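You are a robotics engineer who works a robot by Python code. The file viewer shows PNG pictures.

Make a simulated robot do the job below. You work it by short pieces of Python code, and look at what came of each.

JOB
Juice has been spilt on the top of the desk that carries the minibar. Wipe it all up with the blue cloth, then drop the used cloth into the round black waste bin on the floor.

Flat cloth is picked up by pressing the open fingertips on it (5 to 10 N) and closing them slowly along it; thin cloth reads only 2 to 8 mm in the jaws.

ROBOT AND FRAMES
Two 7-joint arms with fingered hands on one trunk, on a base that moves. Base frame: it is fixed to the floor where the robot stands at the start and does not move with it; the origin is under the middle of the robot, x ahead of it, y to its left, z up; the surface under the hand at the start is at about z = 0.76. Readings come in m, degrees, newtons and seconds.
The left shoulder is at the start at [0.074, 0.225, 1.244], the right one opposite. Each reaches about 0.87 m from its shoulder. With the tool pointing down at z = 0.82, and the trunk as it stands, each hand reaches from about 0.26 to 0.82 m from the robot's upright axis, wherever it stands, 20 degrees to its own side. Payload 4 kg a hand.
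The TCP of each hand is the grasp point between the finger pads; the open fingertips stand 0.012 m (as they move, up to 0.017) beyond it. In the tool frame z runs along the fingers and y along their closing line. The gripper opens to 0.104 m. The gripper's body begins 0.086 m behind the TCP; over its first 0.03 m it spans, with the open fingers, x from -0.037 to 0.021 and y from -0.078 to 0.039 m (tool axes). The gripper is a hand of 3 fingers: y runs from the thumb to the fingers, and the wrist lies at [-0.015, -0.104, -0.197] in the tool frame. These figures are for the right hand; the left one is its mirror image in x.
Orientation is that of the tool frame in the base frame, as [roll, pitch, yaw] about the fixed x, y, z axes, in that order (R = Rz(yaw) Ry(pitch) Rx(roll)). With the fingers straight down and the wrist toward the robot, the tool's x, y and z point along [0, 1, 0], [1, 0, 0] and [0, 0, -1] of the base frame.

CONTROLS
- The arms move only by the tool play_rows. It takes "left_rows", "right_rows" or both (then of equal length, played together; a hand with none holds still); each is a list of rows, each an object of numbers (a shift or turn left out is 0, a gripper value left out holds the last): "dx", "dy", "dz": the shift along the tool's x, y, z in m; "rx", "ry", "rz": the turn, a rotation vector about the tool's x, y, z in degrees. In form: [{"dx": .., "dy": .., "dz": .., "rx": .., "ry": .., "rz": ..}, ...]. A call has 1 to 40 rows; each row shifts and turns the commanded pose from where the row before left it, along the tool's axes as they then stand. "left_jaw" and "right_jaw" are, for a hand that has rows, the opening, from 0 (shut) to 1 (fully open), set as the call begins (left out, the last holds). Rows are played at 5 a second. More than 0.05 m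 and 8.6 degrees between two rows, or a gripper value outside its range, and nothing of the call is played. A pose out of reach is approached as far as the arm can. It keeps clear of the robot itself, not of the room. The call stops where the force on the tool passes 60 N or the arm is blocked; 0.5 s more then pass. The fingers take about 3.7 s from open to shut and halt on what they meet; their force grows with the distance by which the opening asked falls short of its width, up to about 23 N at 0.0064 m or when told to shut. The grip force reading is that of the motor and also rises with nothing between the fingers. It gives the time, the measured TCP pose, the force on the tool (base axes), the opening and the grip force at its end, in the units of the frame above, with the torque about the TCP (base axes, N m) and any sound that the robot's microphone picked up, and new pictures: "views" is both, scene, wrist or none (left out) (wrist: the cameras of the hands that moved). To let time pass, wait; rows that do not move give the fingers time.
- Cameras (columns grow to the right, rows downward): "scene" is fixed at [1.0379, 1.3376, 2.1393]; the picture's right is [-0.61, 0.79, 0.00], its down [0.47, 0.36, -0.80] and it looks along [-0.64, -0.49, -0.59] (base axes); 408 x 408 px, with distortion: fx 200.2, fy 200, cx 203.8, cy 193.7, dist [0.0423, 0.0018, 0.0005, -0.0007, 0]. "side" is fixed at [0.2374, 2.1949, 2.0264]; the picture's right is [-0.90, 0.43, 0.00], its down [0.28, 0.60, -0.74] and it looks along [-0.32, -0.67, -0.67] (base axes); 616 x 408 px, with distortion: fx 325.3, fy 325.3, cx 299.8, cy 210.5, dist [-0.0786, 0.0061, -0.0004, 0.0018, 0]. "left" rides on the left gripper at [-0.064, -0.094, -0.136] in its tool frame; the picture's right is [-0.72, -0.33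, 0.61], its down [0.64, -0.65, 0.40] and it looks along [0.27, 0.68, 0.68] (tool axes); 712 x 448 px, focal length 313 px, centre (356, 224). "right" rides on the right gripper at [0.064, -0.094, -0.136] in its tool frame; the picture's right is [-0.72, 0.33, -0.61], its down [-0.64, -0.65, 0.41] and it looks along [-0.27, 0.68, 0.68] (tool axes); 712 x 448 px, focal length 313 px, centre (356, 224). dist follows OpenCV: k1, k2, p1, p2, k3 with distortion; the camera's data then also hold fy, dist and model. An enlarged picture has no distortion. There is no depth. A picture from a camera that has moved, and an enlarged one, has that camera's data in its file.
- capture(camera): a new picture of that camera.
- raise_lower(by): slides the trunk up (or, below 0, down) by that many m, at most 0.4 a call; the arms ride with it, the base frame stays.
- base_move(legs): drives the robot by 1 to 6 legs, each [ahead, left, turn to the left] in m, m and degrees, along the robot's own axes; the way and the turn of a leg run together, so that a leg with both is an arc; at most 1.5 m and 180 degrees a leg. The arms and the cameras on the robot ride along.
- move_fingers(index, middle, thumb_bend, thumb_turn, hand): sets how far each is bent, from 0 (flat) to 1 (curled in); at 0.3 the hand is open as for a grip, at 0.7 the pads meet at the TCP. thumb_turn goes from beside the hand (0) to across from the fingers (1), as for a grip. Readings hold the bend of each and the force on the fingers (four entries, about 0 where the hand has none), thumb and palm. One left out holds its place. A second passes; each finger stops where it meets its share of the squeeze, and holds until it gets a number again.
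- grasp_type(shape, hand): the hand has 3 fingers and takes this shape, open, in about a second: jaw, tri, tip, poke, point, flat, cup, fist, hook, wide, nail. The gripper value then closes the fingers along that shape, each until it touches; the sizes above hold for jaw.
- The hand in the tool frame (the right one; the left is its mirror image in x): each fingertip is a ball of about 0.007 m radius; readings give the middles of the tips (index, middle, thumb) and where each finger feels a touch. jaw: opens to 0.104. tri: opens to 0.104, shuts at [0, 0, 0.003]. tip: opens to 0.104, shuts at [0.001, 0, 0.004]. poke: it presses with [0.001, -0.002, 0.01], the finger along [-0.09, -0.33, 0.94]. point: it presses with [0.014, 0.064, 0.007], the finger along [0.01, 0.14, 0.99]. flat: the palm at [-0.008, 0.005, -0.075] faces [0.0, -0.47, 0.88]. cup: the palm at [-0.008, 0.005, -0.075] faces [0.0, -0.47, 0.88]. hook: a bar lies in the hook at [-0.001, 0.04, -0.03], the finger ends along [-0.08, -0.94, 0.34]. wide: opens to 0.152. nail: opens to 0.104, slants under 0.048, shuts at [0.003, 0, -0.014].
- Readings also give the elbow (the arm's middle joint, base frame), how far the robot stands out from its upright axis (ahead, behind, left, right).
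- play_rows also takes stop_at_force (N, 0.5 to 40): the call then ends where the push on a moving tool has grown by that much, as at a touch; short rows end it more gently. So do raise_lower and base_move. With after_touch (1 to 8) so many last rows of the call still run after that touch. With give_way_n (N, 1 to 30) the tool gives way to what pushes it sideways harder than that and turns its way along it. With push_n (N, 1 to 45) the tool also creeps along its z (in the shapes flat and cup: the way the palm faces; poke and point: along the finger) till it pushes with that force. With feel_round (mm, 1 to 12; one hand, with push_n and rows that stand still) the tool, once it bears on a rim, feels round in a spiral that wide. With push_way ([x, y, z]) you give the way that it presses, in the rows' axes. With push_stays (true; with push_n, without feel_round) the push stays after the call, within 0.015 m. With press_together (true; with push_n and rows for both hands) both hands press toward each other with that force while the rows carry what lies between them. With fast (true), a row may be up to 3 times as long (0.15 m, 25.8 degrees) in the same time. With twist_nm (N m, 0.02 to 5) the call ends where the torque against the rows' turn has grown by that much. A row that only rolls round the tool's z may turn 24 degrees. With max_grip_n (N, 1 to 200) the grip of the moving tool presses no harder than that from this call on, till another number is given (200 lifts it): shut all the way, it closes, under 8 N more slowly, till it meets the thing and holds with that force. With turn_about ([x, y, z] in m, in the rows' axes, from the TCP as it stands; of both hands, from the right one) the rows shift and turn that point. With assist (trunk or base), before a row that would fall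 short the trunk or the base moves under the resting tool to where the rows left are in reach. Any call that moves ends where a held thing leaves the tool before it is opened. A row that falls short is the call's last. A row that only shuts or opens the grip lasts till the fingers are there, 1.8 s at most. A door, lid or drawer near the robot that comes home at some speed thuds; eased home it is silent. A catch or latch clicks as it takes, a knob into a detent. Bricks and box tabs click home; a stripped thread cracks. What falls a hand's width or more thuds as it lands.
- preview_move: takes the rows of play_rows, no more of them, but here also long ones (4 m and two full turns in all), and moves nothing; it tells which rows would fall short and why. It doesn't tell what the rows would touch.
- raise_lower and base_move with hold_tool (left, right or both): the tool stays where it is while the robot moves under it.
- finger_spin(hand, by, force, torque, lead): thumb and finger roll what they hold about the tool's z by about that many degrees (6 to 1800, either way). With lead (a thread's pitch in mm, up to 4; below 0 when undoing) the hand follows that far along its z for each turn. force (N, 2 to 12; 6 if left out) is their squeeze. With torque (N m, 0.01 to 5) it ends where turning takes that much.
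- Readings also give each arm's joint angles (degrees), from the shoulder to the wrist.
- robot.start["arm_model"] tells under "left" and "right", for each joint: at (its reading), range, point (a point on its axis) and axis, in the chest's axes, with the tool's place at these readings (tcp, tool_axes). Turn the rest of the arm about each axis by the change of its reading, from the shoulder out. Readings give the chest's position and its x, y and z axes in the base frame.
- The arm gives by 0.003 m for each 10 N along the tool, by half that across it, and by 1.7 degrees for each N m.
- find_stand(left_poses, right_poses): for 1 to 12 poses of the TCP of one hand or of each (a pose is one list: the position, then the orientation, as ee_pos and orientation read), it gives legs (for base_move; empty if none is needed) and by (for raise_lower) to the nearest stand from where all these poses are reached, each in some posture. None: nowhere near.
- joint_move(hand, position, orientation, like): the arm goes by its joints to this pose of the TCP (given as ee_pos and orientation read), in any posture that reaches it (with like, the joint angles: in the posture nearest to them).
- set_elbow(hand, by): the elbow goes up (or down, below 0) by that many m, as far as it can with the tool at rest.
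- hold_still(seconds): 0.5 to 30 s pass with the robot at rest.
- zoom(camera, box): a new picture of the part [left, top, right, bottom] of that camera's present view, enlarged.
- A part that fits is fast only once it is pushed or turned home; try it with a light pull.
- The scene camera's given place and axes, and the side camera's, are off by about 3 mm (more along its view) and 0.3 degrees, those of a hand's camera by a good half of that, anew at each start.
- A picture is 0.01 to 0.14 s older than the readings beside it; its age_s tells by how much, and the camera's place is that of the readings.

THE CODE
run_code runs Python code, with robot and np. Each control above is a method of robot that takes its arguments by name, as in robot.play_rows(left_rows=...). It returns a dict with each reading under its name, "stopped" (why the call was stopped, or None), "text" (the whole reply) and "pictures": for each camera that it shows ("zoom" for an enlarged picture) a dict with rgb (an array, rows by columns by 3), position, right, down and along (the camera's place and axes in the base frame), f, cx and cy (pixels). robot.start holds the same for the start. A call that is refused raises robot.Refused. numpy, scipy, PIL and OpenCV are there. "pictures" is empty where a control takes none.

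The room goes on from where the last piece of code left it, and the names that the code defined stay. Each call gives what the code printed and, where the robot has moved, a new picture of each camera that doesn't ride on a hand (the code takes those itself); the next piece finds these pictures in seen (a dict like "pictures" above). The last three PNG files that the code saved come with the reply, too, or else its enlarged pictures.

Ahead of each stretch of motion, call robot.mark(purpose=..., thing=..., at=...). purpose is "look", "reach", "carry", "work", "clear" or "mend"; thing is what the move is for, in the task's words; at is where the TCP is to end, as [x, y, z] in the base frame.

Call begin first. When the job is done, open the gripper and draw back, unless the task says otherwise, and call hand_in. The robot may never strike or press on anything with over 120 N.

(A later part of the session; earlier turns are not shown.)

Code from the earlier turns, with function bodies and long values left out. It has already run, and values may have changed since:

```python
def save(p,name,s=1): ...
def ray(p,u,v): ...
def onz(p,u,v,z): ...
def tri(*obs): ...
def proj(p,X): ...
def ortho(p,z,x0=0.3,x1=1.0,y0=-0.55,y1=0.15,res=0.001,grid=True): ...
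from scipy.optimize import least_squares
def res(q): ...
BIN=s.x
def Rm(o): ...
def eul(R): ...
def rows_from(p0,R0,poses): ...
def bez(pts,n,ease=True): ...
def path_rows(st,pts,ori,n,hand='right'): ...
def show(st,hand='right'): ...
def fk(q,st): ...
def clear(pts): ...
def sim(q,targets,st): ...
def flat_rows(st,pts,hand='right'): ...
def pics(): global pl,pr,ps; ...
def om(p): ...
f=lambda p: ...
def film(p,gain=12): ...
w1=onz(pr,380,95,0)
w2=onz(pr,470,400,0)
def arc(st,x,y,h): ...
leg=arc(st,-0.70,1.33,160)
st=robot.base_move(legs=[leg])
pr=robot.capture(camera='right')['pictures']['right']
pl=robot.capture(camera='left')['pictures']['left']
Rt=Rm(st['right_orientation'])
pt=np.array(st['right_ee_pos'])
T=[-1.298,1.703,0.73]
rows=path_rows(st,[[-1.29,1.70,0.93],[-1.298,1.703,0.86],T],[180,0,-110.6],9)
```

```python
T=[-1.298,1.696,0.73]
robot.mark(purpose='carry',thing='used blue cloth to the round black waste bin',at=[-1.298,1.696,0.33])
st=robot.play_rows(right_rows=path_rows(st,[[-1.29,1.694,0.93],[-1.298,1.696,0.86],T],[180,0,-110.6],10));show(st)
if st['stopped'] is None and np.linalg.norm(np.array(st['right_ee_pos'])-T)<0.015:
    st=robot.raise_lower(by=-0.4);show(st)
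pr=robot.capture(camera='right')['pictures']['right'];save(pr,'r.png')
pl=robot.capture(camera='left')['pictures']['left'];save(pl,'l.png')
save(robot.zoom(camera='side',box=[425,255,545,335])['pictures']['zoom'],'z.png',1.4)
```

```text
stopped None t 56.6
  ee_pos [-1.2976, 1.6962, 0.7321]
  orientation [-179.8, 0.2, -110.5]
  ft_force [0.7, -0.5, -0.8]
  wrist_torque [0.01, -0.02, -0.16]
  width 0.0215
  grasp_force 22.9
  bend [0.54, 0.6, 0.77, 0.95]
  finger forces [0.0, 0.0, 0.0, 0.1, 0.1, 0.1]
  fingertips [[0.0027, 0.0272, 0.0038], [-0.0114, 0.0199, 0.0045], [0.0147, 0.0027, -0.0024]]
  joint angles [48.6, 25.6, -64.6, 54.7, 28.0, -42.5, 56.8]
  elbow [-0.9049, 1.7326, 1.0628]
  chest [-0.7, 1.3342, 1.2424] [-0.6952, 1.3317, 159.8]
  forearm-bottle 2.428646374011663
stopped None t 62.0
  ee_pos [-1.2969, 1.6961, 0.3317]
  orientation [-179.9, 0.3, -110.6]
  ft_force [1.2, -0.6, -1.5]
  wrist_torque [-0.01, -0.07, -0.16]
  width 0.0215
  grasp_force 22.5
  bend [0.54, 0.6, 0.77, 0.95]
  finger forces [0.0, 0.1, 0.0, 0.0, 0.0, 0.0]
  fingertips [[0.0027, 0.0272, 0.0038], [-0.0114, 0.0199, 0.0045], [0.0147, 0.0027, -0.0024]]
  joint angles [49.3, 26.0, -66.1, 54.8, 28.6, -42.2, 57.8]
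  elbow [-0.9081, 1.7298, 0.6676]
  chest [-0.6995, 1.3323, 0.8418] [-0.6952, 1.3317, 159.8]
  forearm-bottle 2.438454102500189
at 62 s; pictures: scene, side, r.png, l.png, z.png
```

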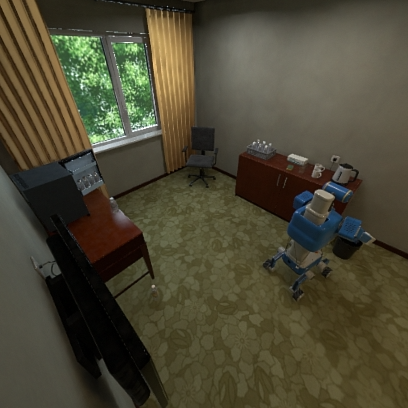

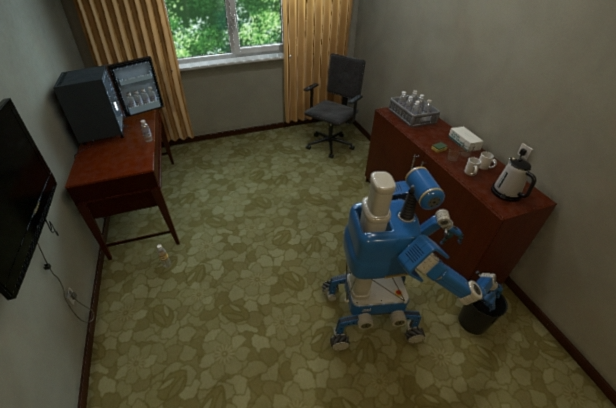

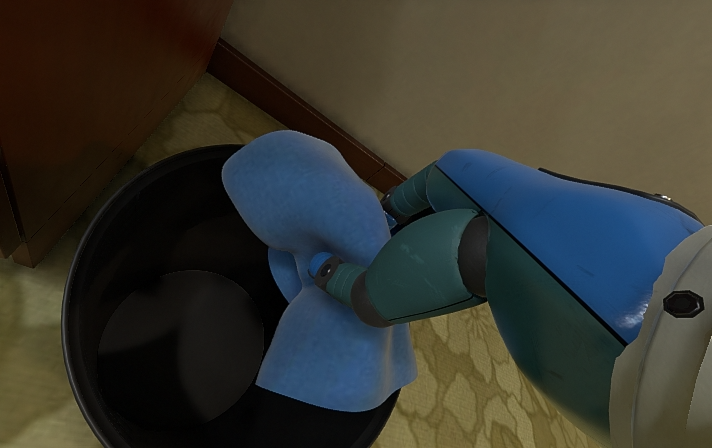

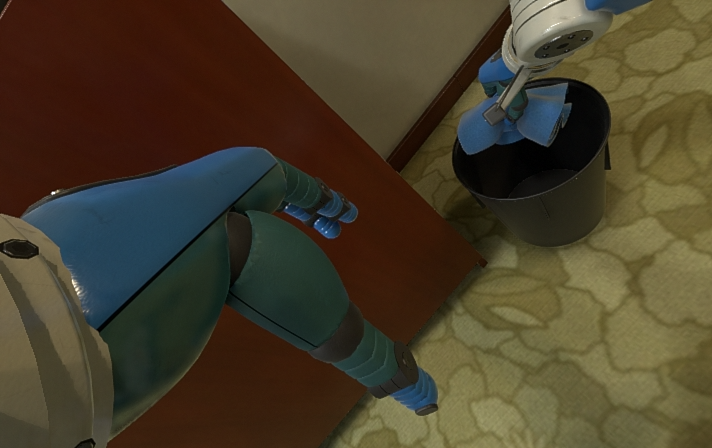

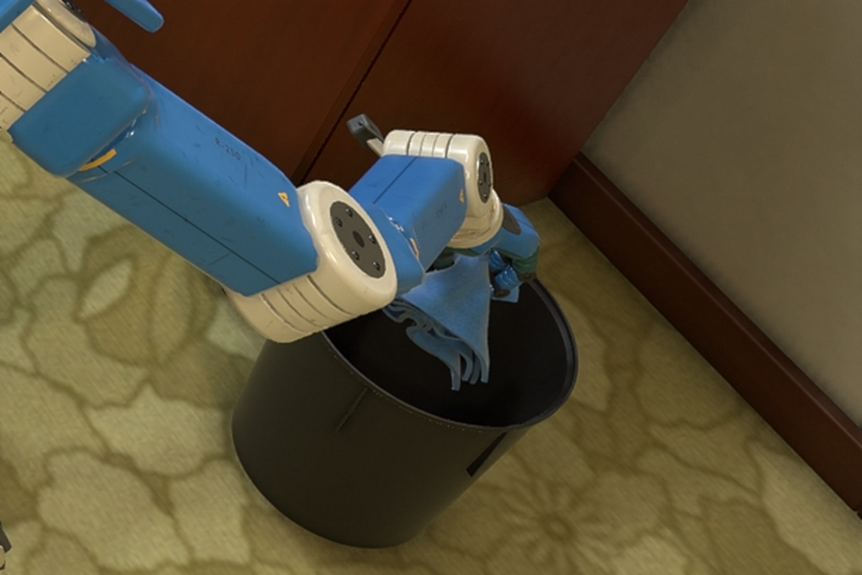

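```python
rows=[{'dz':0.012},{'dz':0.018},{'dz':0.014},{'dz':0.006}]
pv=robot.preview_move(right_rows=rows);print(pv['text'])
assert 'every row' in pv['text']
robot.mark(purpose='carry',thing='used blue cloth to the round black waste bin',at=[-1.297,1.696,0.282])
st=robot.play_rows(right_rows=rows);show(st)
robot.mark(purpose='clear',thing='used blue cloth, dropped in the waste bin',at=[-1.297,1.696,0.282])
st=robot.play_rows(right_rows=[{}]*8,right_jaw=1.0);show(st);print([x for x in st['text'].split('\n') if 'sound' in x or 'heard' in x])
pr=robot.capture(camera='right')['pictures']['right'];save(pr,'r.png')
pl=robot.zoom(camera='left',box=[380,50,700,260])['pictures']['zoom'];save(pl,'l.png')
save(robot.zoom(camera='side',box=[425,255,545,335])['pictures']['zoom'],'z.png',1.4)
```

```text
every row is in reach
right fingertips at the last pose, as now bent (base frame): [[-1.324, 1.703, 0.277], [-1.312, 1.715, 0.277], [-1.305, 1.683, 0.283]]
stopped None t 63.4
  ee_pos [-1.2975, 1.6973, 0.2814]
  orientation [-179.9, 0.3, -110.5]
  ft_force [-1.2, 0.4, -0.1]
  wrist_torque [-0.04, -0.03, -0.15]
  width 0.0215
  grasp_force 23.1
  bend [0.54, 0.6, 0.77, 0.95]
  finger forces [0.0, 0.1, 0.1, 0.0, 0.0, 0.1]
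  fingertips [[0.0027, 0.0272, 0.0038], [-0.0114, 0.0199, 0.0045], [0.0144, 0.0011, -0.0018]]
  joint angles [48.6, 17.7, -66.5, 38.0, 28.5, -32.5, 54.7]
  elbow [-0.9194, 1.6908, 0.651]
  chest [-0.6994, 1.3322, 0.842] [-0.6952, 1.3317, 159.8]
  forearm-bottle 2.413321445642913
stopped None t 65.7
  ee_pos [-1.2972, 1.6956, 0.282]
  orientation [-180.0, -0.2, -110.4]
  ft_force [0.0, -0.4, -0.9]
  wrist_torque [-0.01, 0.02, -0.03]
  width 0.098
  grasp_force 0.0
  bend [0.31, 0.3, 0.33, 0.97]
  finger forces [0.0, 0.0, 0.0, 0.1, 0.1, 0.0]
  fingertips [[0.0061, 0.0583, 0.0035], [-0.011, 0.0591, 0.0039], [0.0001, -0.0606, 0.0007]]
  joint angles [48.6, 17.7, -66.3, 38.0, 28.6, -32.0, 54.7]
  elbow [-0.9194, 1.6908, 0.651]
  chest [-0.6993, 1.3321, 0.842] [-0.6952, 1.3317, 159.8]
  forearm-bottle 2.413321445642913
[]
at 66 s; pictures: scene, side, r.png, l.png, z.png
```

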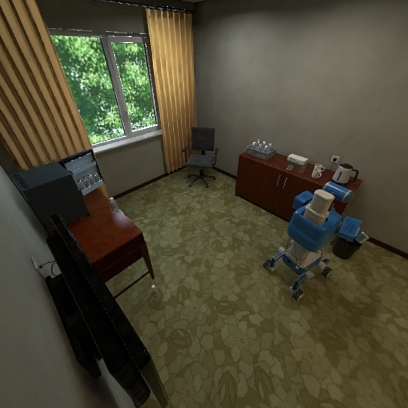

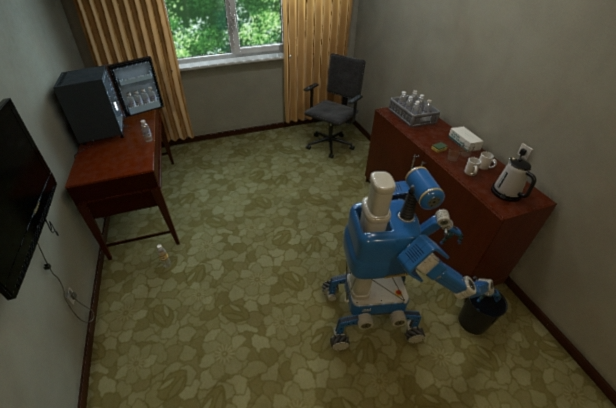

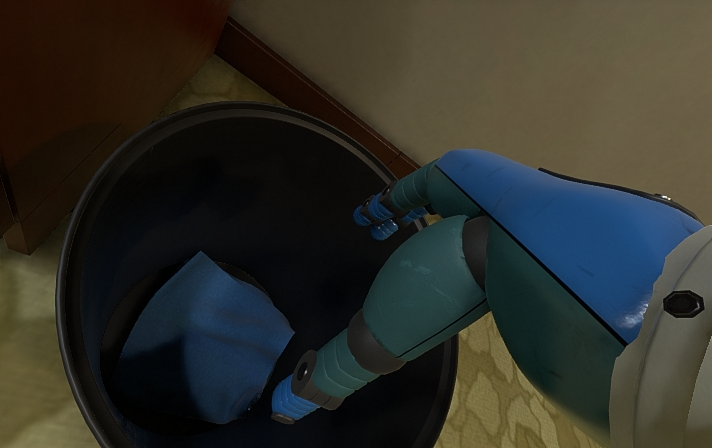

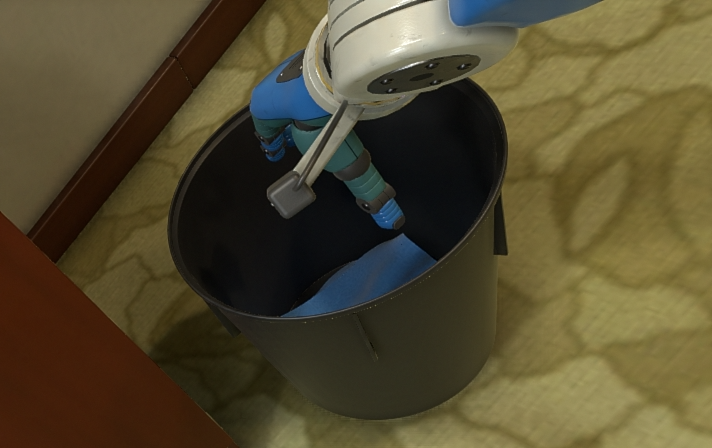

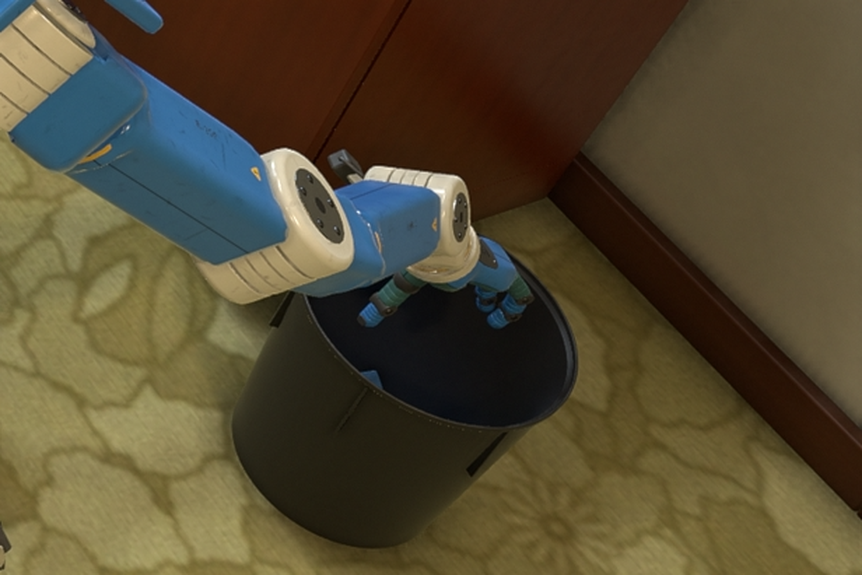

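```python
E=[-1.15,1.69,0.55]
robot.mark(purpose='clear',thing='round black waste bin',at=E)
st=robot.play_rows(right_rows=path_rows(st,[[-1.297,1.696,0.42],[-1.27,1.695,0.52],E],[180,0,-110.4],11));show(st)
save(robot.capture(camera='right')['pictures']['right'],'r.png')
d=robot.zoom(camera='side',box=[60,110,180,210])['pictures']['zoom'];save(d,'z.png',1.5)
save(robot.zoom(camera='side',box=[130,170,520,408])['pictures']['zoom'],'f.png',1.6)
```

```text
stopped None t 68.9
  ee_pos [-1.1478, 1.6892, 0.5484]
  orientation [-179.9, 0.2, -110.5]
  ft_force [-0.3, -0.2, -0.5]
  wrist_torque [0.02, 0.0, -0.03]
  width 0.098
  grasp_force 0.0
  bend [0.31, 0.3, 0.33, 0.97]
  finger forces [0.1, 0.0, 0.0, 0.0, 0.0, 0.0]
  fingertips [[0.0061, 0.0583, 0.0035], [-0.011, 0.0591, 0.0039], [0.0001, -0.0606, 0.0007]]
  joint angles [46.7, 61.5, -55.7, 119.9, 37.6, -74.6, 69.1]
  elbow [-0.7944, 1.8649, 0.7609]
  chest [-0.6982, 1.3334, 0.8435] [-0.6952, 1.3317, 159.8]
  forearm-bottle 2.453648447550748
at 69 s; pictures: scene, side, r.png, z.png, f.png
```

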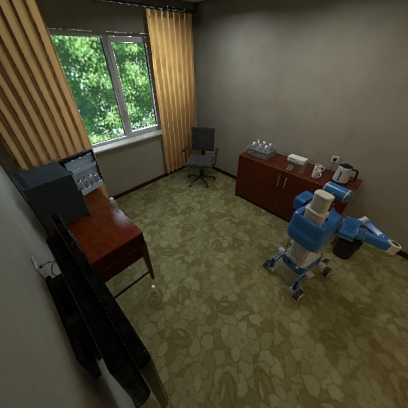

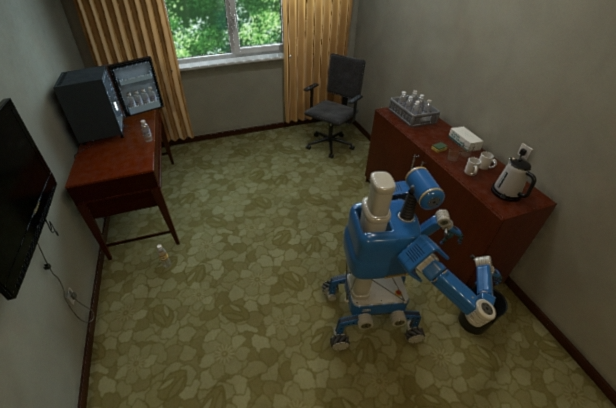

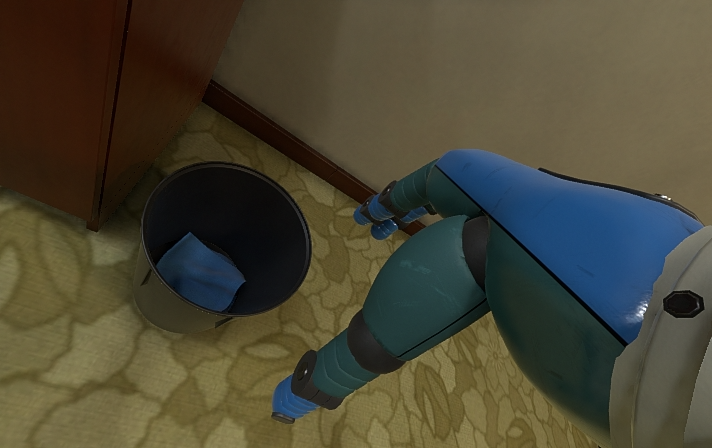

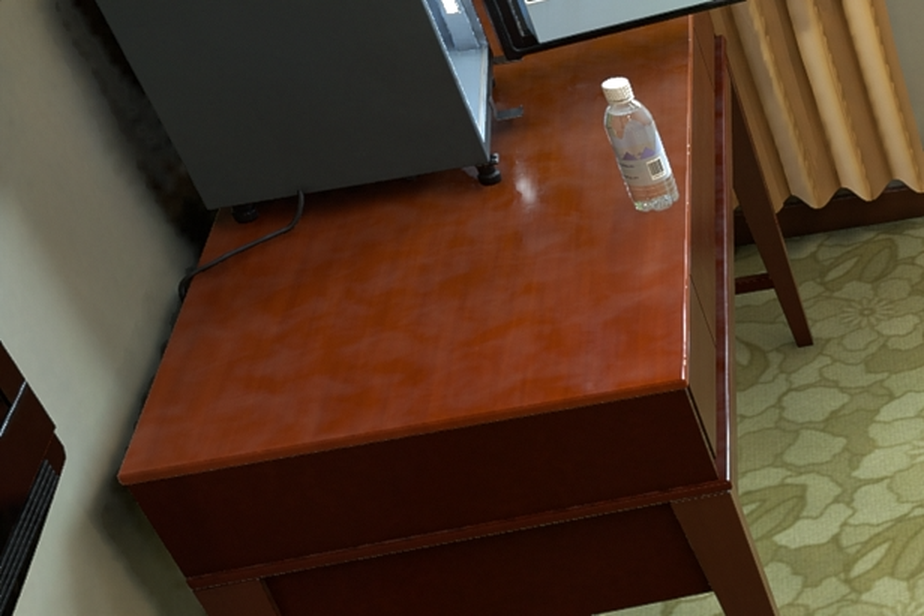

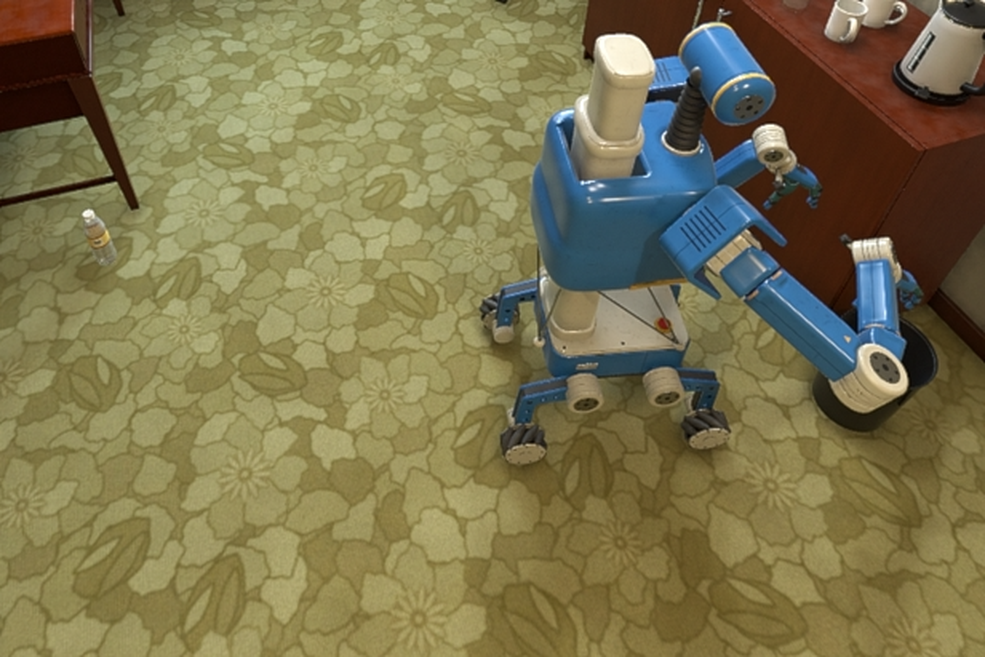

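Request:
hand_in()

```text
Handed in.
```

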